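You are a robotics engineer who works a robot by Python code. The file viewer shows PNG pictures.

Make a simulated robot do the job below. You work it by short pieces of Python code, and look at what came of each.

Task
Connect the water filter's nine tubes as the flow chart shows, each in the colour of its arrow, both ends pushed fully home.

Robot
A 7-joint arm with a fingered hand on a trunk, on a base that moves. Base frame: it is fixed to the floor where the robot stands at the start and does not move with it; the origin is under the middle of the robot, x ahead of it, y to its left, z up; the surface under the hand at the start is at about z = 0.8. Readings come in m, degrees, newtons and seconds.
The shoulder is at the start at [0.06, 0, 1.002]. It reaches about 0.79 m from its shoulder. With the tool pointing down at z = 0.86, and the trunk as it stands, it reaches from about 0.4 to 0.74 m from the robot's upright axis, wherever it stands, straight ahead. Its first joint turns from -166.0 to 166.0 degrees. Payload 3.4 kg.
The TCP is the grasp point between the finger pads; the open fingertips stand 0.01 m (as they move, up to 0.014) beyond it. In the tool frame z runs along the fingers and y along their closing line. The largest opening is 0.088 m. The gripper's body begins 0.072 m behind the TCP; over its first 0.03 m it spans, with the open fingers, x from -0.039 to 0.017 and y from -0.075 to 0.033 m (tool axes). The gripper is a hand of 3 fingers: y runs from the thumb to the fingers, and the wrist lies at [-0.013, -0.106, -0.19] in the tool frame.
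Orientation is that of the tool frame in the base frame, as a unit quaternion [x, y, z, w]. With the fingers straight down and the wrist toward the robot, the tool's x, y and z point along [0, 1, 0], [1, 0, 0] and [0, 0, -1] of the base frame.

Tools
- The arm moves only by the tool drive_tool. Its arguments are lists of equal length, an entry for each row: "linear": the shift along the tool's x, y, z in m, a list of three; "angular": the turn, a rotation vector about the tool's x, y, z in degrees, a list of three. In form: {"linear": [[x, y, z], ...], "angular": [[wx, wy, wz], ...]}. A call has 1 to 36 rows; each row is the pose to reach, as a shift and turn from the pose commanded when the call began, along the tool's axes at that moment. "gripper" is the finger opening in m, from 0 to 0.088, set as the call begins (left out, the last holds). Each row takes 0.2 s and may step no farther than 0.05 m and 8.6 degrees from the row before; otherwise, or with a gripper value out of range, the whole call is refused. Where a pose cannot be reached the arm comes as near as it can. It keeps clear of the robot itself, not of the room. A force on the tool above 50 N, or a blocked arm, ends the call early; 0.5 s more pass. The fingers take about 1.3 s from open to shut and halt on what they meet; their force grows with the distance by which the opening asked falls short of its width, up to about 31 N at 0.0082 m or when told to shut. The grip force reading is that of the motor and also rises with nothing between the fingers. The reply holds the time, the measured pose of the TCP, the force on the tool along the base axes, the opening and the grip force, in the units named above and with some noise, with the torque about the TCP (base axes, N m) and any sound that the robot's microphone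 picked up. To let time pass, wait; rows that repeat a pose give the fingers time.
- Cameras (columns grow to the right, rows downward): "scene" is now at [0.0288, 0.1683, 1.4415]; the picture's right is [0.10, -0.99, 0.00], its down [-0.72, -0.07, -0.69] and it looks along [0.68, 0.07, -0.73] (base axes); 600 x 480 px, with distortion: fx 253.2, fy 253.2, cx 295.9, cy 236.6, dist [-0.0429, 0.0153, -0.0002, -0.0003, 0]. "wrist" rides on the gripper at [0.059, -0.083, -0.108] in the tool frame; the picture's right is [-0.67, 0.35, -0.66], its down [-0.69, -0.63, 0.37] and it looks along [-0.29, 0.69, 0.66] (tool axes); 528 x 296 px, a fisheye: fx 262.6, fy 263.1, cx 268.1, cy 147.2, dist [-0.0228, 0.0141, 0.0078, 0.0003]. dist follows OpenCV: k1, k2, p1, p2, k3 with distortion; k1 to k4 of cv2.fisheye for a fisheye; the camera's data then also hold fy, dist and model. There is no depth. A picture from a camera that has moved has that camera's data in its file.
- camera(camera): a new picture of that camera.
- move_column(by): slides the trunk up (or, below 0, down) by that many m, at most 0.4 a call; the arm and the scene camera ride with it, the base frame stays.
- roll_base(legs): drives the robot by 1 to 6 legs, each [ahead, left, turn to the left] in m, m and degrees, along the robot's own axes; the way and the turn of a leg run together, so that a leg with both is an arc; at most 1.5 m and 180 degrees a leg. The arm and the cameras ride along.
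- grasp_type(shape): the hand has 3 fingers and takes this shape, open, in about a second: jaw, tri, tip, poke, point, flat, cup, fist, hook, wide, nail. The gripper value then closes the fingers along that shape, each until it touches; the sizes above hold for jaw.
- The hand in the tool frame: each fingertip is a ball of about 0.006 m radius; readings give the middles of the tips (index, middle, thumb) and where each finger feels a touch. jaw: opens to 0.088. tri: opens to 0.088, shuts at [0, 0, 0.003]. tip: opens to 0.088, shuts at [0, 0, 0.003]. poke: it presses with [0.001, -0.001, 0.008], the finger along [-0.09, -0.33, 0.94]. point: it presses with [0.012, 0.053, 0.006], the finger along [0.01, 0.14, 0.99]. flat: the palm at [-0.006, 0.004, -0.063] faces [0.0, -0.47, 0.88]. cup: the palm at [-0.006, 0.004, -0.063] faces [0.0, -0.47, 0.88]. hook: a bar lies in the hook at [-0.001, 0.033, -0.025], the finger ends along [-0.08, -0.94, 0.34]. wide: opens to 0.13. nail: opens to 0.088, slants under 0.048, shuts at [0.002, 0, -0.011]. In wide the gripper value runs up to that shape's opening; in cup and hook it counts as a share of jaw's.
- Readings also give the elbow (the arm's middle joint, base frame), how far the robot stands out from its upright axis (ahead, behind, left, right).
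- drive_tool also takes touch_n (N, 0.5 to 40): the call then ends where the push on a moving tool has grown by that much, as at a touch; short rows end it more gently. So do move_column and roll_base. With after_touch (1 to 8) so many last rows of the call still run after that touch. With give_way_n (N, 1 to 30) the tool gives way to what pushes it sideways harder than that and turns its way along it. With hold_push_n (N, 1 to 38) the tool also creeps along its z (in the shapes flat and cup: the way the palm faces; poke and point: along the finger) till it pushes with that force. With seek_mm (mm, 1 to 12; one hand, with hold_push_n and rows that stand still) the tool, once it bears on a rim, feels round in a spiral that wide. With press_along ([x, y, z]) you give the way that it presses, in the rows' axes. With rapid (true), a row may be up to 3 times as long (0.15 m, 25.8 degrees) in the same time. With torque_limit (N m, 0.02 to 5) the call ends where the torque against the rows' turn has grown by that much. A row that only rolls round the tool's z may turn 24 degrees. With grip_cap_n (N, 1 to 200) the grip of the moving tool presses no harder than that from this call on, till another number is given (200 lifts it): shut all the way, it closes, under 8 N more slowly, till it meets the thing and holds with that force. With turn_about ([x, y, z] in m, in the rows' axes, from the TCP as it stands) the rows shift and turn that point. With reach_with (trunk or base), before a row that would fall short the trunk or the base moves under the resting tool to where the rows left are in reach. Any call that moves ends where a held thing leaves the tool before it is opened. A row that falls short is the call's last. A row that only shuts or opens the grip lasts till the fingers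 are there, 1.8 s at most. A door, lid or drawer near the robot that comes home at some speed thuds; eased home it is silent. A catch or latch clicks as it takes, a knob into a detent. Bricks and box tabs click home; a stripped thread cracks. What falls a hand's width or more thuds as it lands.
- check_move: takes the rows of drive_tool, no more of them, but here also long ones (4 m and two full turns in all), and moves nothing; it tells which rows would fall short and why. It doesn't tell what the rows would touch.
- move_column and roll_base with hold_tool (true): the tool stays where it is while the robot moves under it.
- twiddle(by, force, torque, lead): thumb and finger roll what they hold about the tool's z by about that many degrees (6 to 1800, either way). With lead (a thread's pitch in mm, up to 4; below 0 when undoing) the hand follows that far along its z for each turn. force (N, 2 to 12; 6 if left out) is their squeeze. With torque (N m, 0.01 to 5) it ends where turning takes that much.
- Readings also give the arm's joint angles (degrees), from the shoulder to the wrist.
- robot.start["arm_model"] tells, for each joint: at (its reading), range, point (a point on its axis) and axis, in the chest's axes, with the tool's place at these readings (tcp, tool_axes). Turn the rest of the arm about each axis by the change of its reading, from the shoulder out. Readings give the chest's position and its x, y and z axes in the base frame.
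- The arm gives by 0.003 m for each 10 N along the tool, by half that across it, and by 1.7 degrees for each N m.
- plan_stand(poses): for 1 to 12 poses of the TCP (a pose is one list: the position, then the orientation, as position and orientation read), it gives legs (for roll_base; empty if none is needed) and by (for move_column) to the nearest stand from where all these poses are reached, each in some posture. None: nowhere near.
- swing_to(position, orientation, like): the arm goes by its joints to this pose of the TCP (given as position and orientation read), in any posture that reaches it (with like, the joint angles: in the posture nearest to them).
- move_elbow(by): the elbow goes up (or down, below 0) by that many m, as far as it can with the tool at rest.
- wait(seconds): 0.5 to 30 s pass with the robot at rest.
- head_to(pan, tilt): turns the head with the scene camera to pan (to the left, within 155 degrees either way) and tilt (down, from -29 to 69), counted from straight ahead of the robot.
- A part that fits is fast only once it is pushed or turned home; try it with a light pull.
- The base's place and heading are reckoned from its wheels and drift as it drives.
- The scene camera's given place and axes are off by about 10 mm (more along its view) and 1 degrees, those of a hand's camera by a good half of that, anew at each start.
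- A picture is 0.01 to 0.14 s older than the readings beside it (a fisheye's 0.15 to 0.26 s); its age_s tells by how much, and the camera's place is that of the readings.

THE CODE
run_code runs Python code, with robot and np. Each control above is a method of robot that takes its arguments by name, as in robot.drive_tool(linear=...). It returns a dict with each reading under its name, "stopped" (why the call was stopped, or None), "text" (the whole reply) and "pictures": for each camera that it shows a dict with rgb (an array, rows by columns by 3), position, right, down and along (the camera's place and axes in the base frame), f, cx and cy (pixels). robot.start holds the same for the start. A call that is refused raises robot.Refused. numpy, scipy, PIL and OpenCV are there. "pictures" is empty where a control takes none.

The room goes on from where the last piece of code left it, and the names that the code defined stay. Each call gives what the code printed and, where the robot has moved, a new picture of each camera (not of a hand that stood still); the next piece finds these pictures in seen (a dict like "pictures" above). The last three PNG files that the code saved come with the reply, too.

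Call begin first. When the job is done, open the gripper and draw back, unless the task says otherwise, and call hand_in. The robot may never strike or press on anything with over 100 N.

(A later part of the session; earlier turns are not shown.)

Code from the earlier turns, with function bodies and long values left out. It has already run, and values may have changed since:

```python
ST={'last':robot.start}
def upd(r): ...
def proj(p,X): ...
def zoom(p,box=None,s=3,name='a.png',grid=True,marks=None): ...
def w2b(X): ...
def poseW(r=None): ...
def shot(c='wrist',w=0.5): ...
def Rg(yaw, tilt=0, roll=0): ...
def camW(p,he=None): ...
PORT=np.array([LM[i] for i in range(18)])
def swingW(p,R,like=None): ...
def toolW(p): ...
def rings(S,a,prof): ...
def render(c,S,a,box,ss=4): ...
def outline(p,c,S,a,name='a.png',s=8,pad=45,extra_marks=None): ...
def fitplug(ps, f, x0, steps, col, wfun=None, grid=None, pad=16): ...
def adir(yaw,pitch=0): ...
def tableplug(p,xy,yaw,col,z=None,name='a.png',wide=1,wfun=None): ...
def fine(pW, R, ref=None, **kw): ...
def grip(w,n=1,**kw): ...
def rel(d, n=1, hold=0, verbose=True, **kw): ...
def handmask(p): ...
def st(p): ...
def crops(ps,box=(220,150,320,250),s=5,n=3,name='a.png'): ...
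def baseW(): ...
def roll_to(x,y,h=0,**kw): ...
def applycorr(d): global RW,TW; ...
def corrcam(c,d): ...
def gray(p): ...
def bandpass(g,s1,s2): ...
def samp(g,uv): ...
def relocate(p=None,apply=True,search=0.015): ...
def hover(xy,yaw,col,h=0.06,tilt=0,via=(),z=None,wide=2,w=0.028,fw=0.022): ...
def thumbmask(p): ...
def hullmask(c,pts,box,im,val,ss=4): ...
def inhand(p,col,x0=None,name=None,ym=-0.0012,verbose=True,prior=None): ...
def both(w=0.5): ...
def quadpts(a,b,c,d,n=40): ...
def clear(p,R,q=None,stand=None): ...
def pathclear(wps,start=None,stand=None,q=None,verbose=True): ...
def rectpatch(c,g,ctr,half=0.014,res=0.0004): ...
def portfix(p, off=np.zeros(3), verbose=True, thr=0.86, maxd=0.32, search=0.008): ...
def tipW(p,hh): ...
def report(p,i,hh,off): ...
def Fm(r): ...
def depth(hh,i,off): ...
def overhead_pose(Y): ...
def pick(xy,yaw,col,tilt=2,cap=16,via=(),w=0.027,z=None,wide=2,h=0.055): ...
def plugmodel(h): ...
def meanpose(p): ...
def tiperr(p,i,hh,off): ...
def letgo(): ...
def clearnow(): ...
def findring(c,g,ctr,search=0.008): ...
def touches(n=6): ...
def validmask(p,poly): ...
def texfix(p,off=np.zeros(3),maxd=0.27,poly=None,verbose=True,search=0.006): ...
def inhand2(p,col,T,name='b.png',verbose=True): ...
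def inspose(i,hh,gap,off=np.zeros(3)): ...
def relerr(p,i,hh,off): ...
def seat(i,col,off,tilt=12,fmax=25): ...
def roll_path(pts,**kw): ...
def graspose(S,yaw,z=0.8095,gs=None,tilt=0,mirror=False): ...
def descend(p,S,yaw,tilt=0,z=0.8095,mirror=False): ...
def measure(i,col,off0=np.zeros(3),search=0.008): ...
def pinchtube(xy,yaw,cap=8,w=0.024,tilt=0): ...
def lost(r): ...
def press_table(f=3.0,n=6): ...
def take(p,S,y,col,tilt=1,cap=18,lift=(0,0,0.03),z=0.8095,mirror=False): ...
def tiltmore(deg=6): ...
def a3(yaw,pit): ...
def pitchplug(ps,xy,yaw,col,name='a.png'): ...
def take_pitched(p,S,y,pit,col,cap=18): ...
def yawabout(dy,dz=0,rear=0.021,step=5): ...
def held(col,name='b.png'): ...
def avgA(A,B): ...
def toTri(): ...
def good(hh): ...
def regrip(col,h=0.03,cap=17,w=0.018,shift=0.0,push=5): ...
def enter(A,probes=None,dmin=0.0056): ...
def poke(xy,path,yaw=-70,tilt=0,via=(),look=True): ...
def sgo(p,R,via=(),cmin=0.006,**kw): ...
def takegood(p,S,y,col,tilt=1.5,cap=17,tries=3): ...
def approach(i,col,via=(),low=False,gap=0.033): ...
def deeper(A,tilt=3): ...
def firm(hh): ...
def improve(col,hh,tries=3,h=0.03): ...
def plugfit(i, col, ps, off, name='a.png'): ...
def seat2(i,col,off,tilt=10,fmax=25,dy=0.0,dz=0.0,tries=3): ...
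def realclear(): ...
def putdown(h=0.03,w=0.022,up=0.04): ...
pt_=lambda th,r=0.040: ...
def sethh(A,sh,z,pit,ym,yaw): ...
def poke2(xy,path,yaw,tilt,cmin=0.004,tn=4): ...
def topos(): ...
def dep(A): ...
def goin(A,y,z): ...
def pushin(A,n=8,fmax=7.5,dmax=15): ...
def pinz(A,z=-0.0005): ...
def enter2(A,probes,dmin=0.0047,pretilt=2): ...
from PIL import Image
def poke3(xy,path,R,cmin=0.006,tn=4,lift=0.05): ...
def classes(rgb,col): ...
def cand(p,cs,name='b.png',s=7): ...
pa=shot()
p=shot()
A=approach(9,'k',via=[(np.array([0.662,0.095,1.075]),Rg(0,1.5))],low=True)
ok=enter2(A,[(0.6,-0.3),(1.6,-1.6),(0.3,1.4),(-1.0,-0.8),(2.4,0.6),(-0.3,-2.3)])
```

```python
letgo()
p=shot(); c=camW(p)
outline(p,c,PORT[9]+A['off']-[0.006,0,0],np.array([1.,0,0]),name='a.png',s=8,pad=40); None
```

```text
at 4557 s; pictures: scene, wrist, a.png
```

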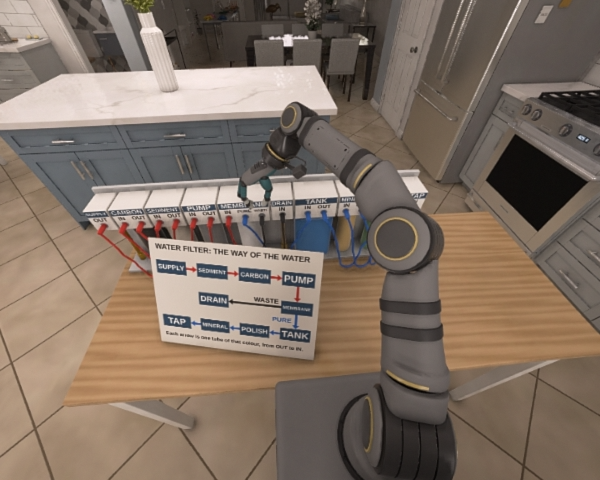

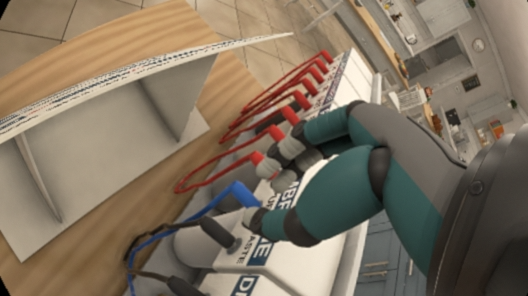

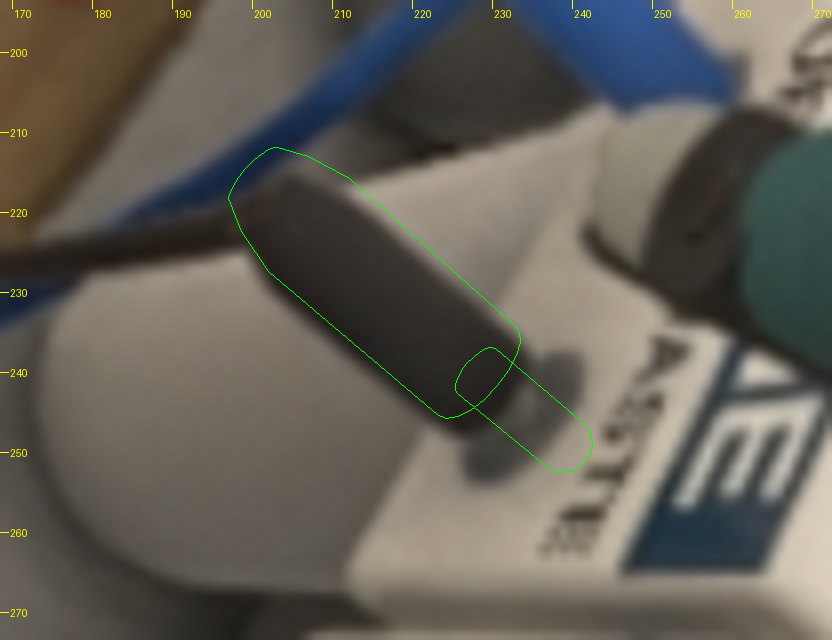

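```python
res=seat2(9,'k',A['off'],dy=0,dz=0.0003,fmax=25); print(res)
```

```text
tips [[1.1, 3.3, 3.3], [-1.1, -5.3, 2.9]]
  texfix mm [ 1.6 -0.6 -1.3] n 1389 rms 0.31
  to axis [ -0.4   0.3 -18.4]
  contact at [-45.9   0.8   0.9] touch
0.2:2/0/1  1.7:4/1/1  1.7:4/0/-0  2.6:5/1/-0  2.9:8/-0/1  3.2:9/-0/0  4.7:10/0/0  4.9:12/-0/1  4.9:12/0/0  4.7:13/-0/1  8.1:10/0/0 ['heard: snap'] 8.6:10/-0/1  8.8:11/1/1  9.1:13/-0/1  9.4:16/-0/1  10.0:17/-0/0  10.2:20/-0/1  10.5:21/1/1  11.0:25/-1/1  11.1:26/-1/-1  
  F [-26.4  -1.   -0.8] SNAP
True
at 4599 s; pictures: scene, wrist, c.png
```

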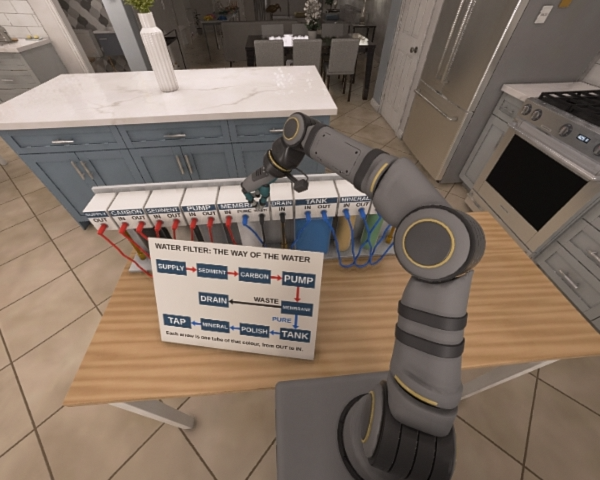

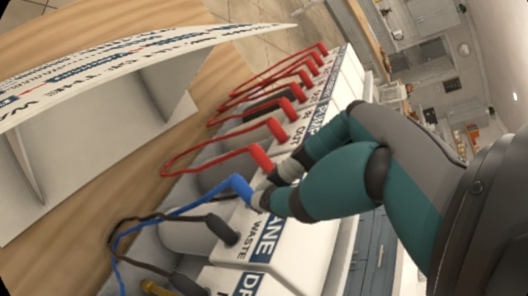

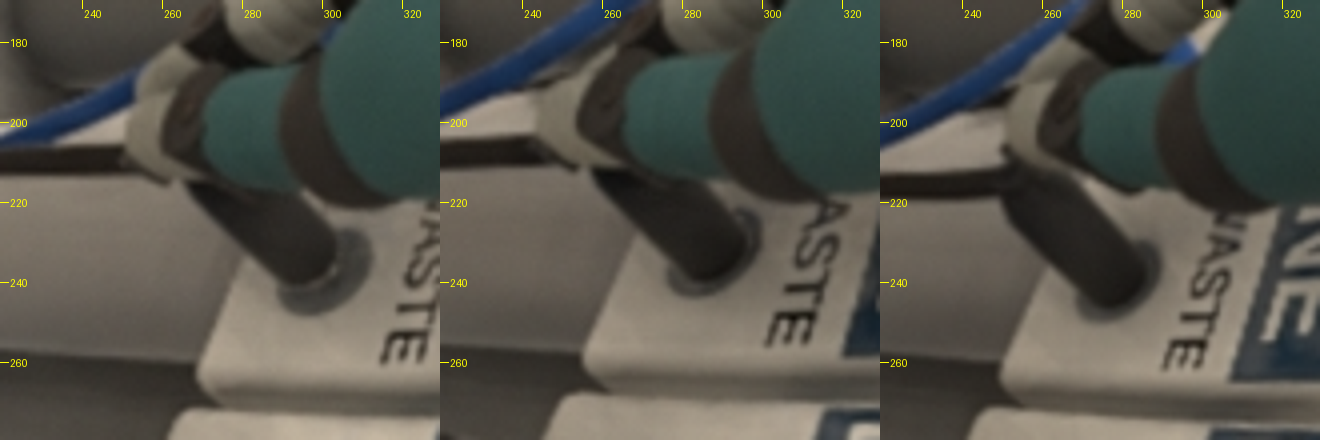

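```python
toTri()
sgo(np.array([0.672,0.095,1.10]),Rg(0,1.5),verbose=False,hold=1,step=0.015)
INS=[]
def look():
    relocate(); p=shot(); INS.append(p); print(poseW()[0].round(3))
look()
for by in (0.02,0.15,0.27):
    r=roll_to(0.15,by,0,touch_n=8)
    if r['stopped']: break
    look()
def gallery(idx,name):
    from PIL import ImageDraw
    tiles=[]
    for i in idx:
        best=None
        for p in INS:
            c=camW(p); u=proj(c,PORT[i])[0]; dy=PORT[i][1]-toolW(p)[0][1]
            if not(25<u[0]<500 and 22<u[1]<275): continue
            m=handmask(p)[int(u[1])-8:int(u[1])+8,int(u[0])-10:int(u[0])+8].mean()
            sc=abs(dy+0.01)+(1-m)*0.5
            if best is None or sc<best[0]: best=(sc,p,u)
        _,p,u=best
        box=(int(u[0])-42,int(u[1])-30,int(u[0])+30,int(u[1])+22)
        im=Image.fromarray(p['rgb']).crop(box).resize((360,260),Image.LANCZOS); ImageDraw.Draw(im).text((4,4),str(i),fill=(255,255,0)); tiles.append(im)
    I=Image.new('RGB',(360*3,260*((len(tiles)+2)//3)))
    for k,t in enumerate(tiles): I.paste(t,((k%3)*360,(k//3)*260))
    I.save(name)
gallery(range(0,9),'a.png')
```

```text
relocate [ 0.0002 -0.0002  0.0242] scores [-0.29 -0.28  0.68  0.96  0.97  0.69  0.71  0.94  0.92  0.91  0.93  0.95]
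base [ 0.1503 -0.1079 -0.0996]
[0.675 0.095 1.1  ]
base [0.1487 0.0172 0.0749] stopped None [] w 0.0227
relocate [ 0.0003 -0.0001 -0.1743] scores [ 0.95  0.39 -0.15  0.02  0.97  0.91  0.86  0.48  0.94  0.92  0.91  0.95]
base [ 0.1491  0.0167 -0.0994]
[0.674 0.221 1.1  ]
base [0.1497 0.1552 0.2828] stopped None [] w 0.0227
relocate [-0.0005 -0.0018 -0.0078] scores [ 0.93  0.93  0.91  0.11 -0.44  0.46  0.91  0.93  0.79  0.65  0.91  0.94]
base [0.1495 0.1533 0.275 ]
[0.673 0.358 1.1  ]
base [0.1495 0.2688 0.1802] stopped None [] w 0.0227
relocate [ 0.0003 -0.0003 -0.113 ] scores [ 0.85  0.88  0.92  0.97  0.34 -0.18 -0.25  0.78  0.92  0.87  0.62  0.84]
base [0.1504 0.2677 0.0672]
[0.674 0.473 1.101]
at 4617 s; pictures: scene, wrist, a.png
```

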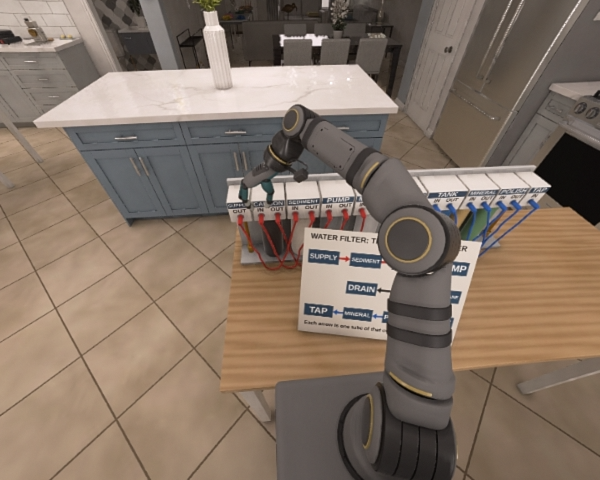

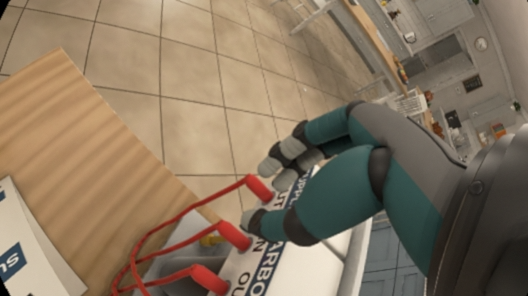

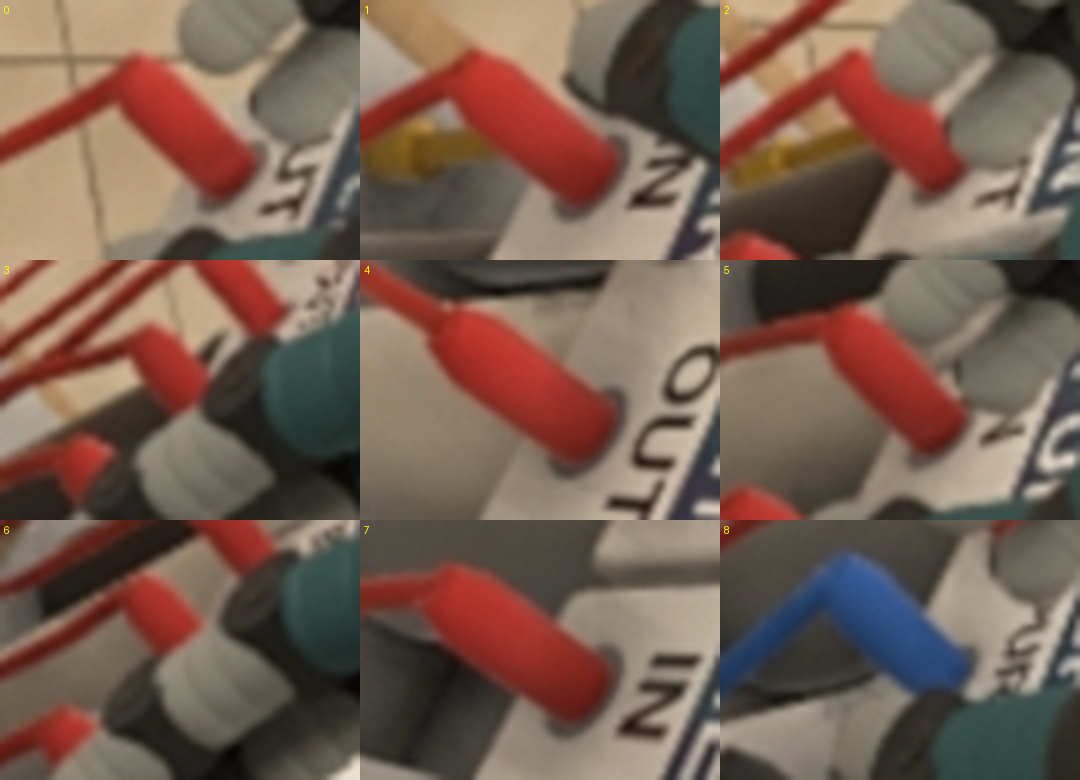

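```python
def at(Y):
    sgo(np.array([0.674,Y,1.10]),Rg(0,1.5),verbose=False,hold=1,step=0.015); INS.append(shot())
for by,ports in ((0.16,(2,3)),(0.0,(5,6,8)),(-0.15,(9,10)),(-0.29,(11,12,13)),(-0.44,(14,15,16))):
    r=roll_to(0.15,by,0,touch_n=8)
    if r['stopped']: break
    relocate()
    for i in ports: at(PORT[i][1]+0.01)
at(PORT[17][1]+0.01)
gallery(range(0,9),'a.png'); gallery(range(9,18),'b.png')
```

```text
base [0.1487 0.1577 0.1108] stopped None [] w 0.0227
relocate [-0.0002  0.0002 -0.0233] scores [ 0.93  0.92  0.89  0.15 -0.45  0.39  0.92  0.92  0.82  0.62  0.91  0.94]
base [0.1486 0.1583 0.0875]
base [ 0.1515  0.0005 -0.0125] stopped None [] w 0.0227
relocate [-0.0005  0.0017  0.0161] scores [ 0.95  0.68 -0.07 -0.47  0.88  0.9   0.87  0.71  0.75  0.91  0.91  0.94]
base [0.151  0.0022 0.0088]
base [ 0.1496 -0.1536 -0.2786] stopped None [] w 0.0227
relocate [ 0.0003  0.0018 -0.1388] scores [0.13 0.9  0.9  0.96 0.82 0.9  0.87 0.93 0.95 0.93 0.88 0.95]
base [ 0.1495 -0.1516 -0.4151]
base [ 0.1507 -0.2949  0.1213] stopped None [] w 0.0227
relocate [ 0.0012  0.0007 -0.0883] scores [0.92 0.87 0.83 0.79 0.95 0.9  0.88 0.93 0.93 0.9  0.91 0.92]
base [ 0.1514 -0.294   0.033 ]
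base [ 0.1511 -0.4444  0.3279] stopped None [] w 0.0227
relocate [ 0.0011  0.0021 -0.1511] scores [0.87 0.54 0.9  0.96 0.96 0.92 0.93 0.92 0.9  0.91 0.   0.  ]
base [ 0.1511 -0.4423  0.1769]
at 4666 s; pictures: scene, wrist, a.png, b.png
```

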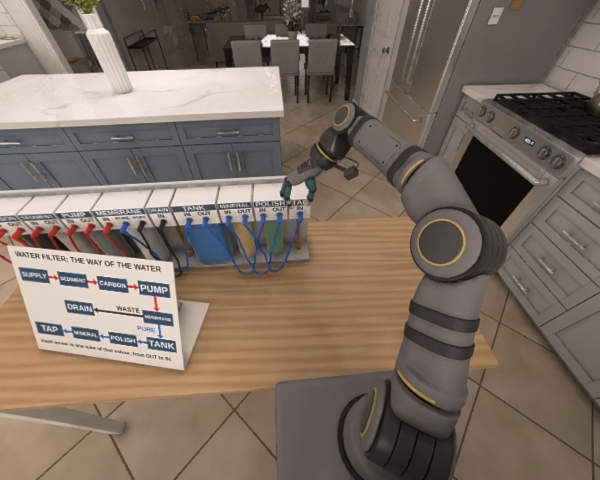

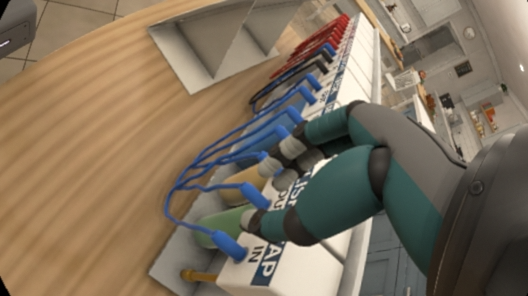

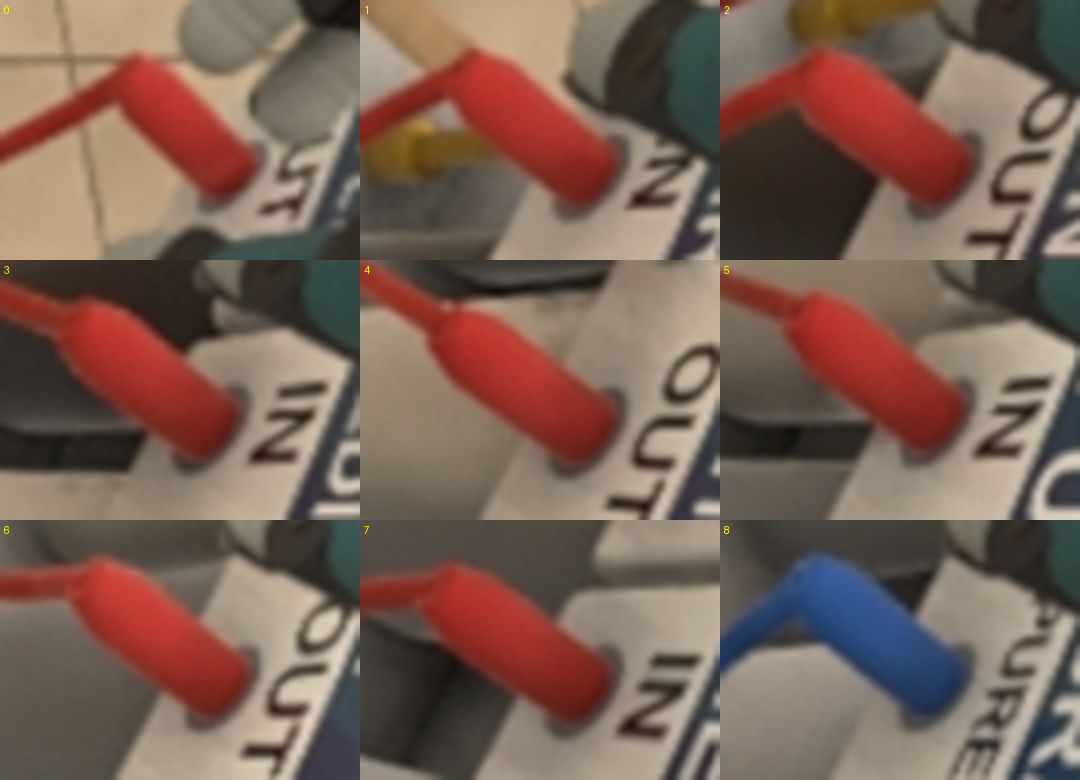

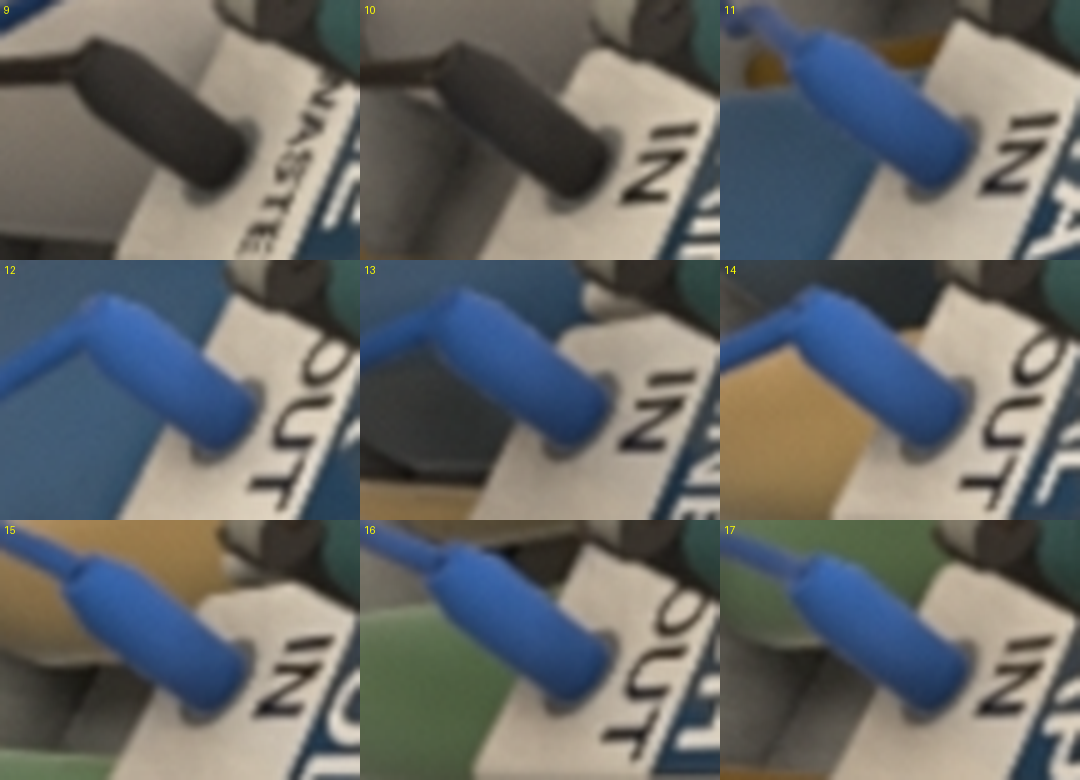

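```python
sgo(np.array([0.58,-0.40,1.13]),Rg(0,1.5),verbose=False,hold=1,step=0.02)
upd(robot.drive_tool(linear=[[0,0,0]]*4,angular=[[0,0,0]]*4,gripper=0.07))
sgo(np.array([0.52,-0.58,1.10]),Rg(-20,0),verbose=False,hold=1,step=0.02)
r=roll_to(0.05,-0.40,0,touch_n=8); relocate()
ps=shot('scene'); c=camW(ps)
pts=np.array([(.62,.36,1.067),(.541,-.049,1.064),(.477,.395,0.8),(.395,-.018,0.8),(.58,-.058,0.8)])
zoom(ps,(0,150,360,390),s=4,name='a.png',marks=proj(c,pts)); print(poseW()[0],ST['last']['width'],ST['last']['wrist_force'])
```

```text
base [ 0.0481 -0.4003 -0.0977] stopped None [] w 0.0724
relocate [ 0.0009 -0.0004  0.025 ] scores [0.9  0.87 0.88 0.96 0.96 0.92 0.89 0.91 0.92 0.91 0.91 0.91]
base [ 0.0497 -0.4007 -0.0727]
[ 0.4188 -0.5386  1.0973] 0.0724 [0.1, 0.8, -0.3]
at 4676 s; pictures: scene, wrist, a.png
```

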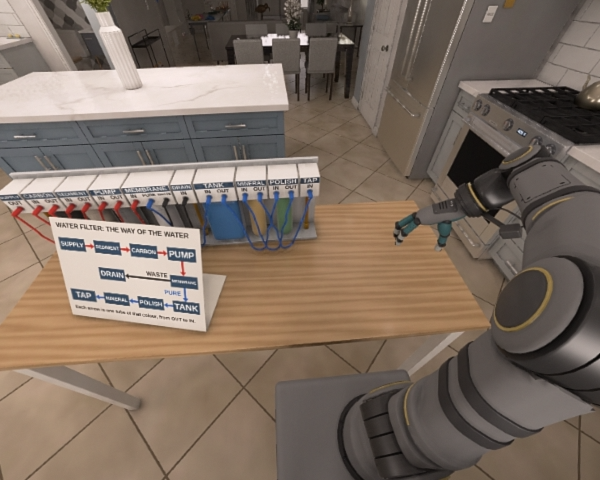

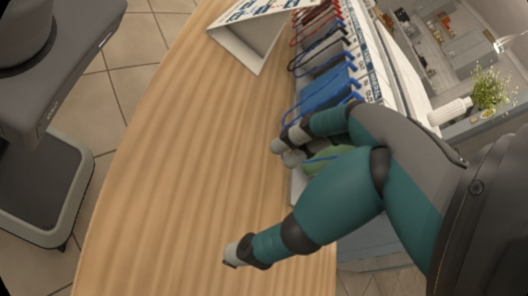

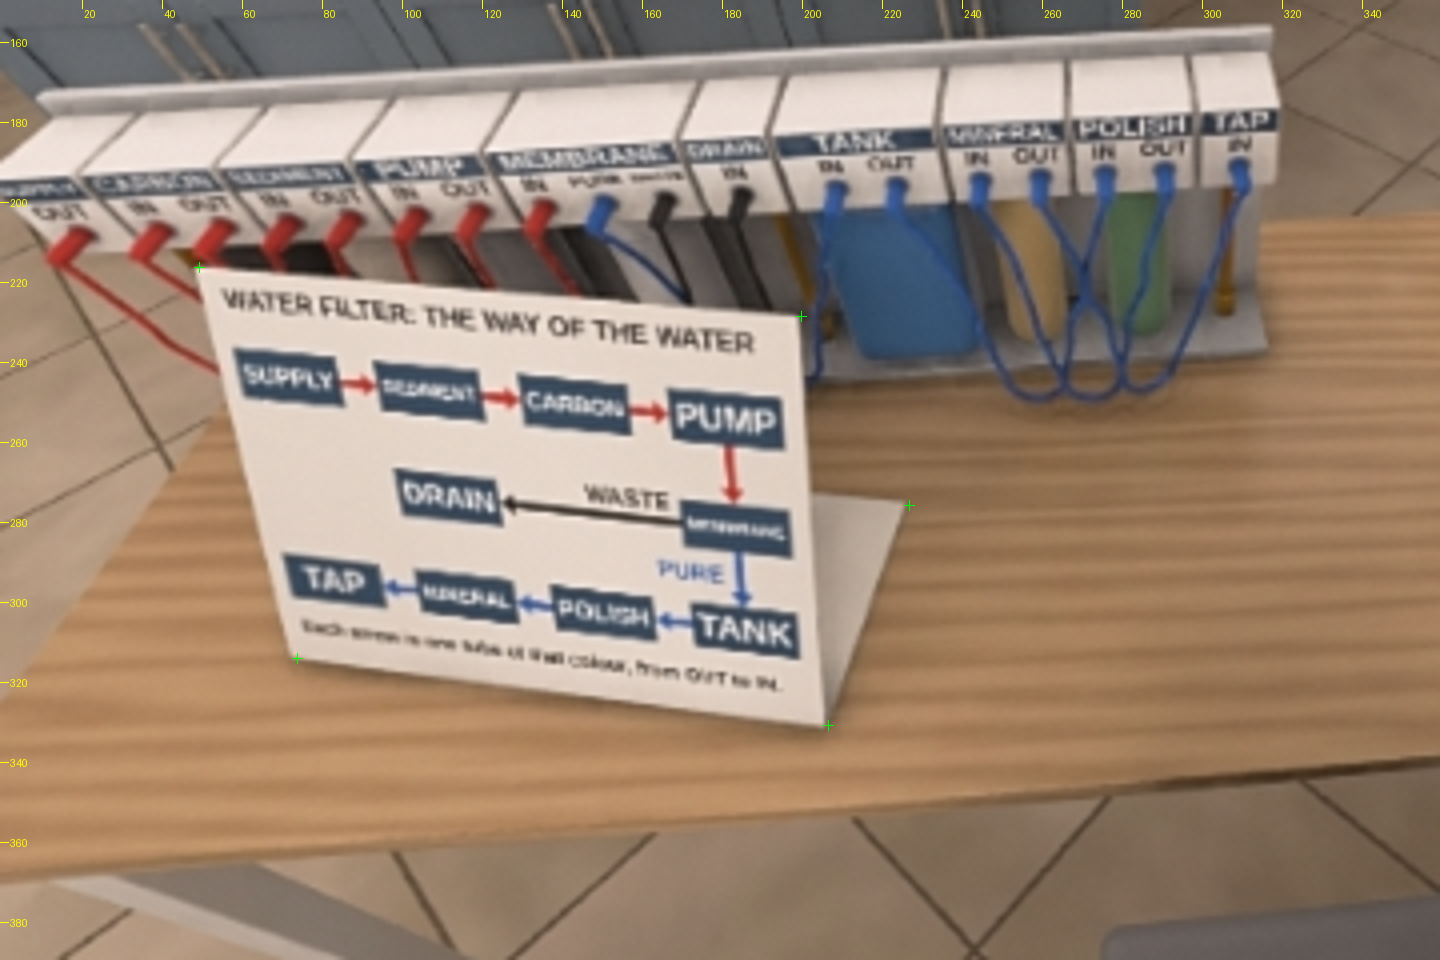

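Request:
hand_in()

```text
Handed in.
```

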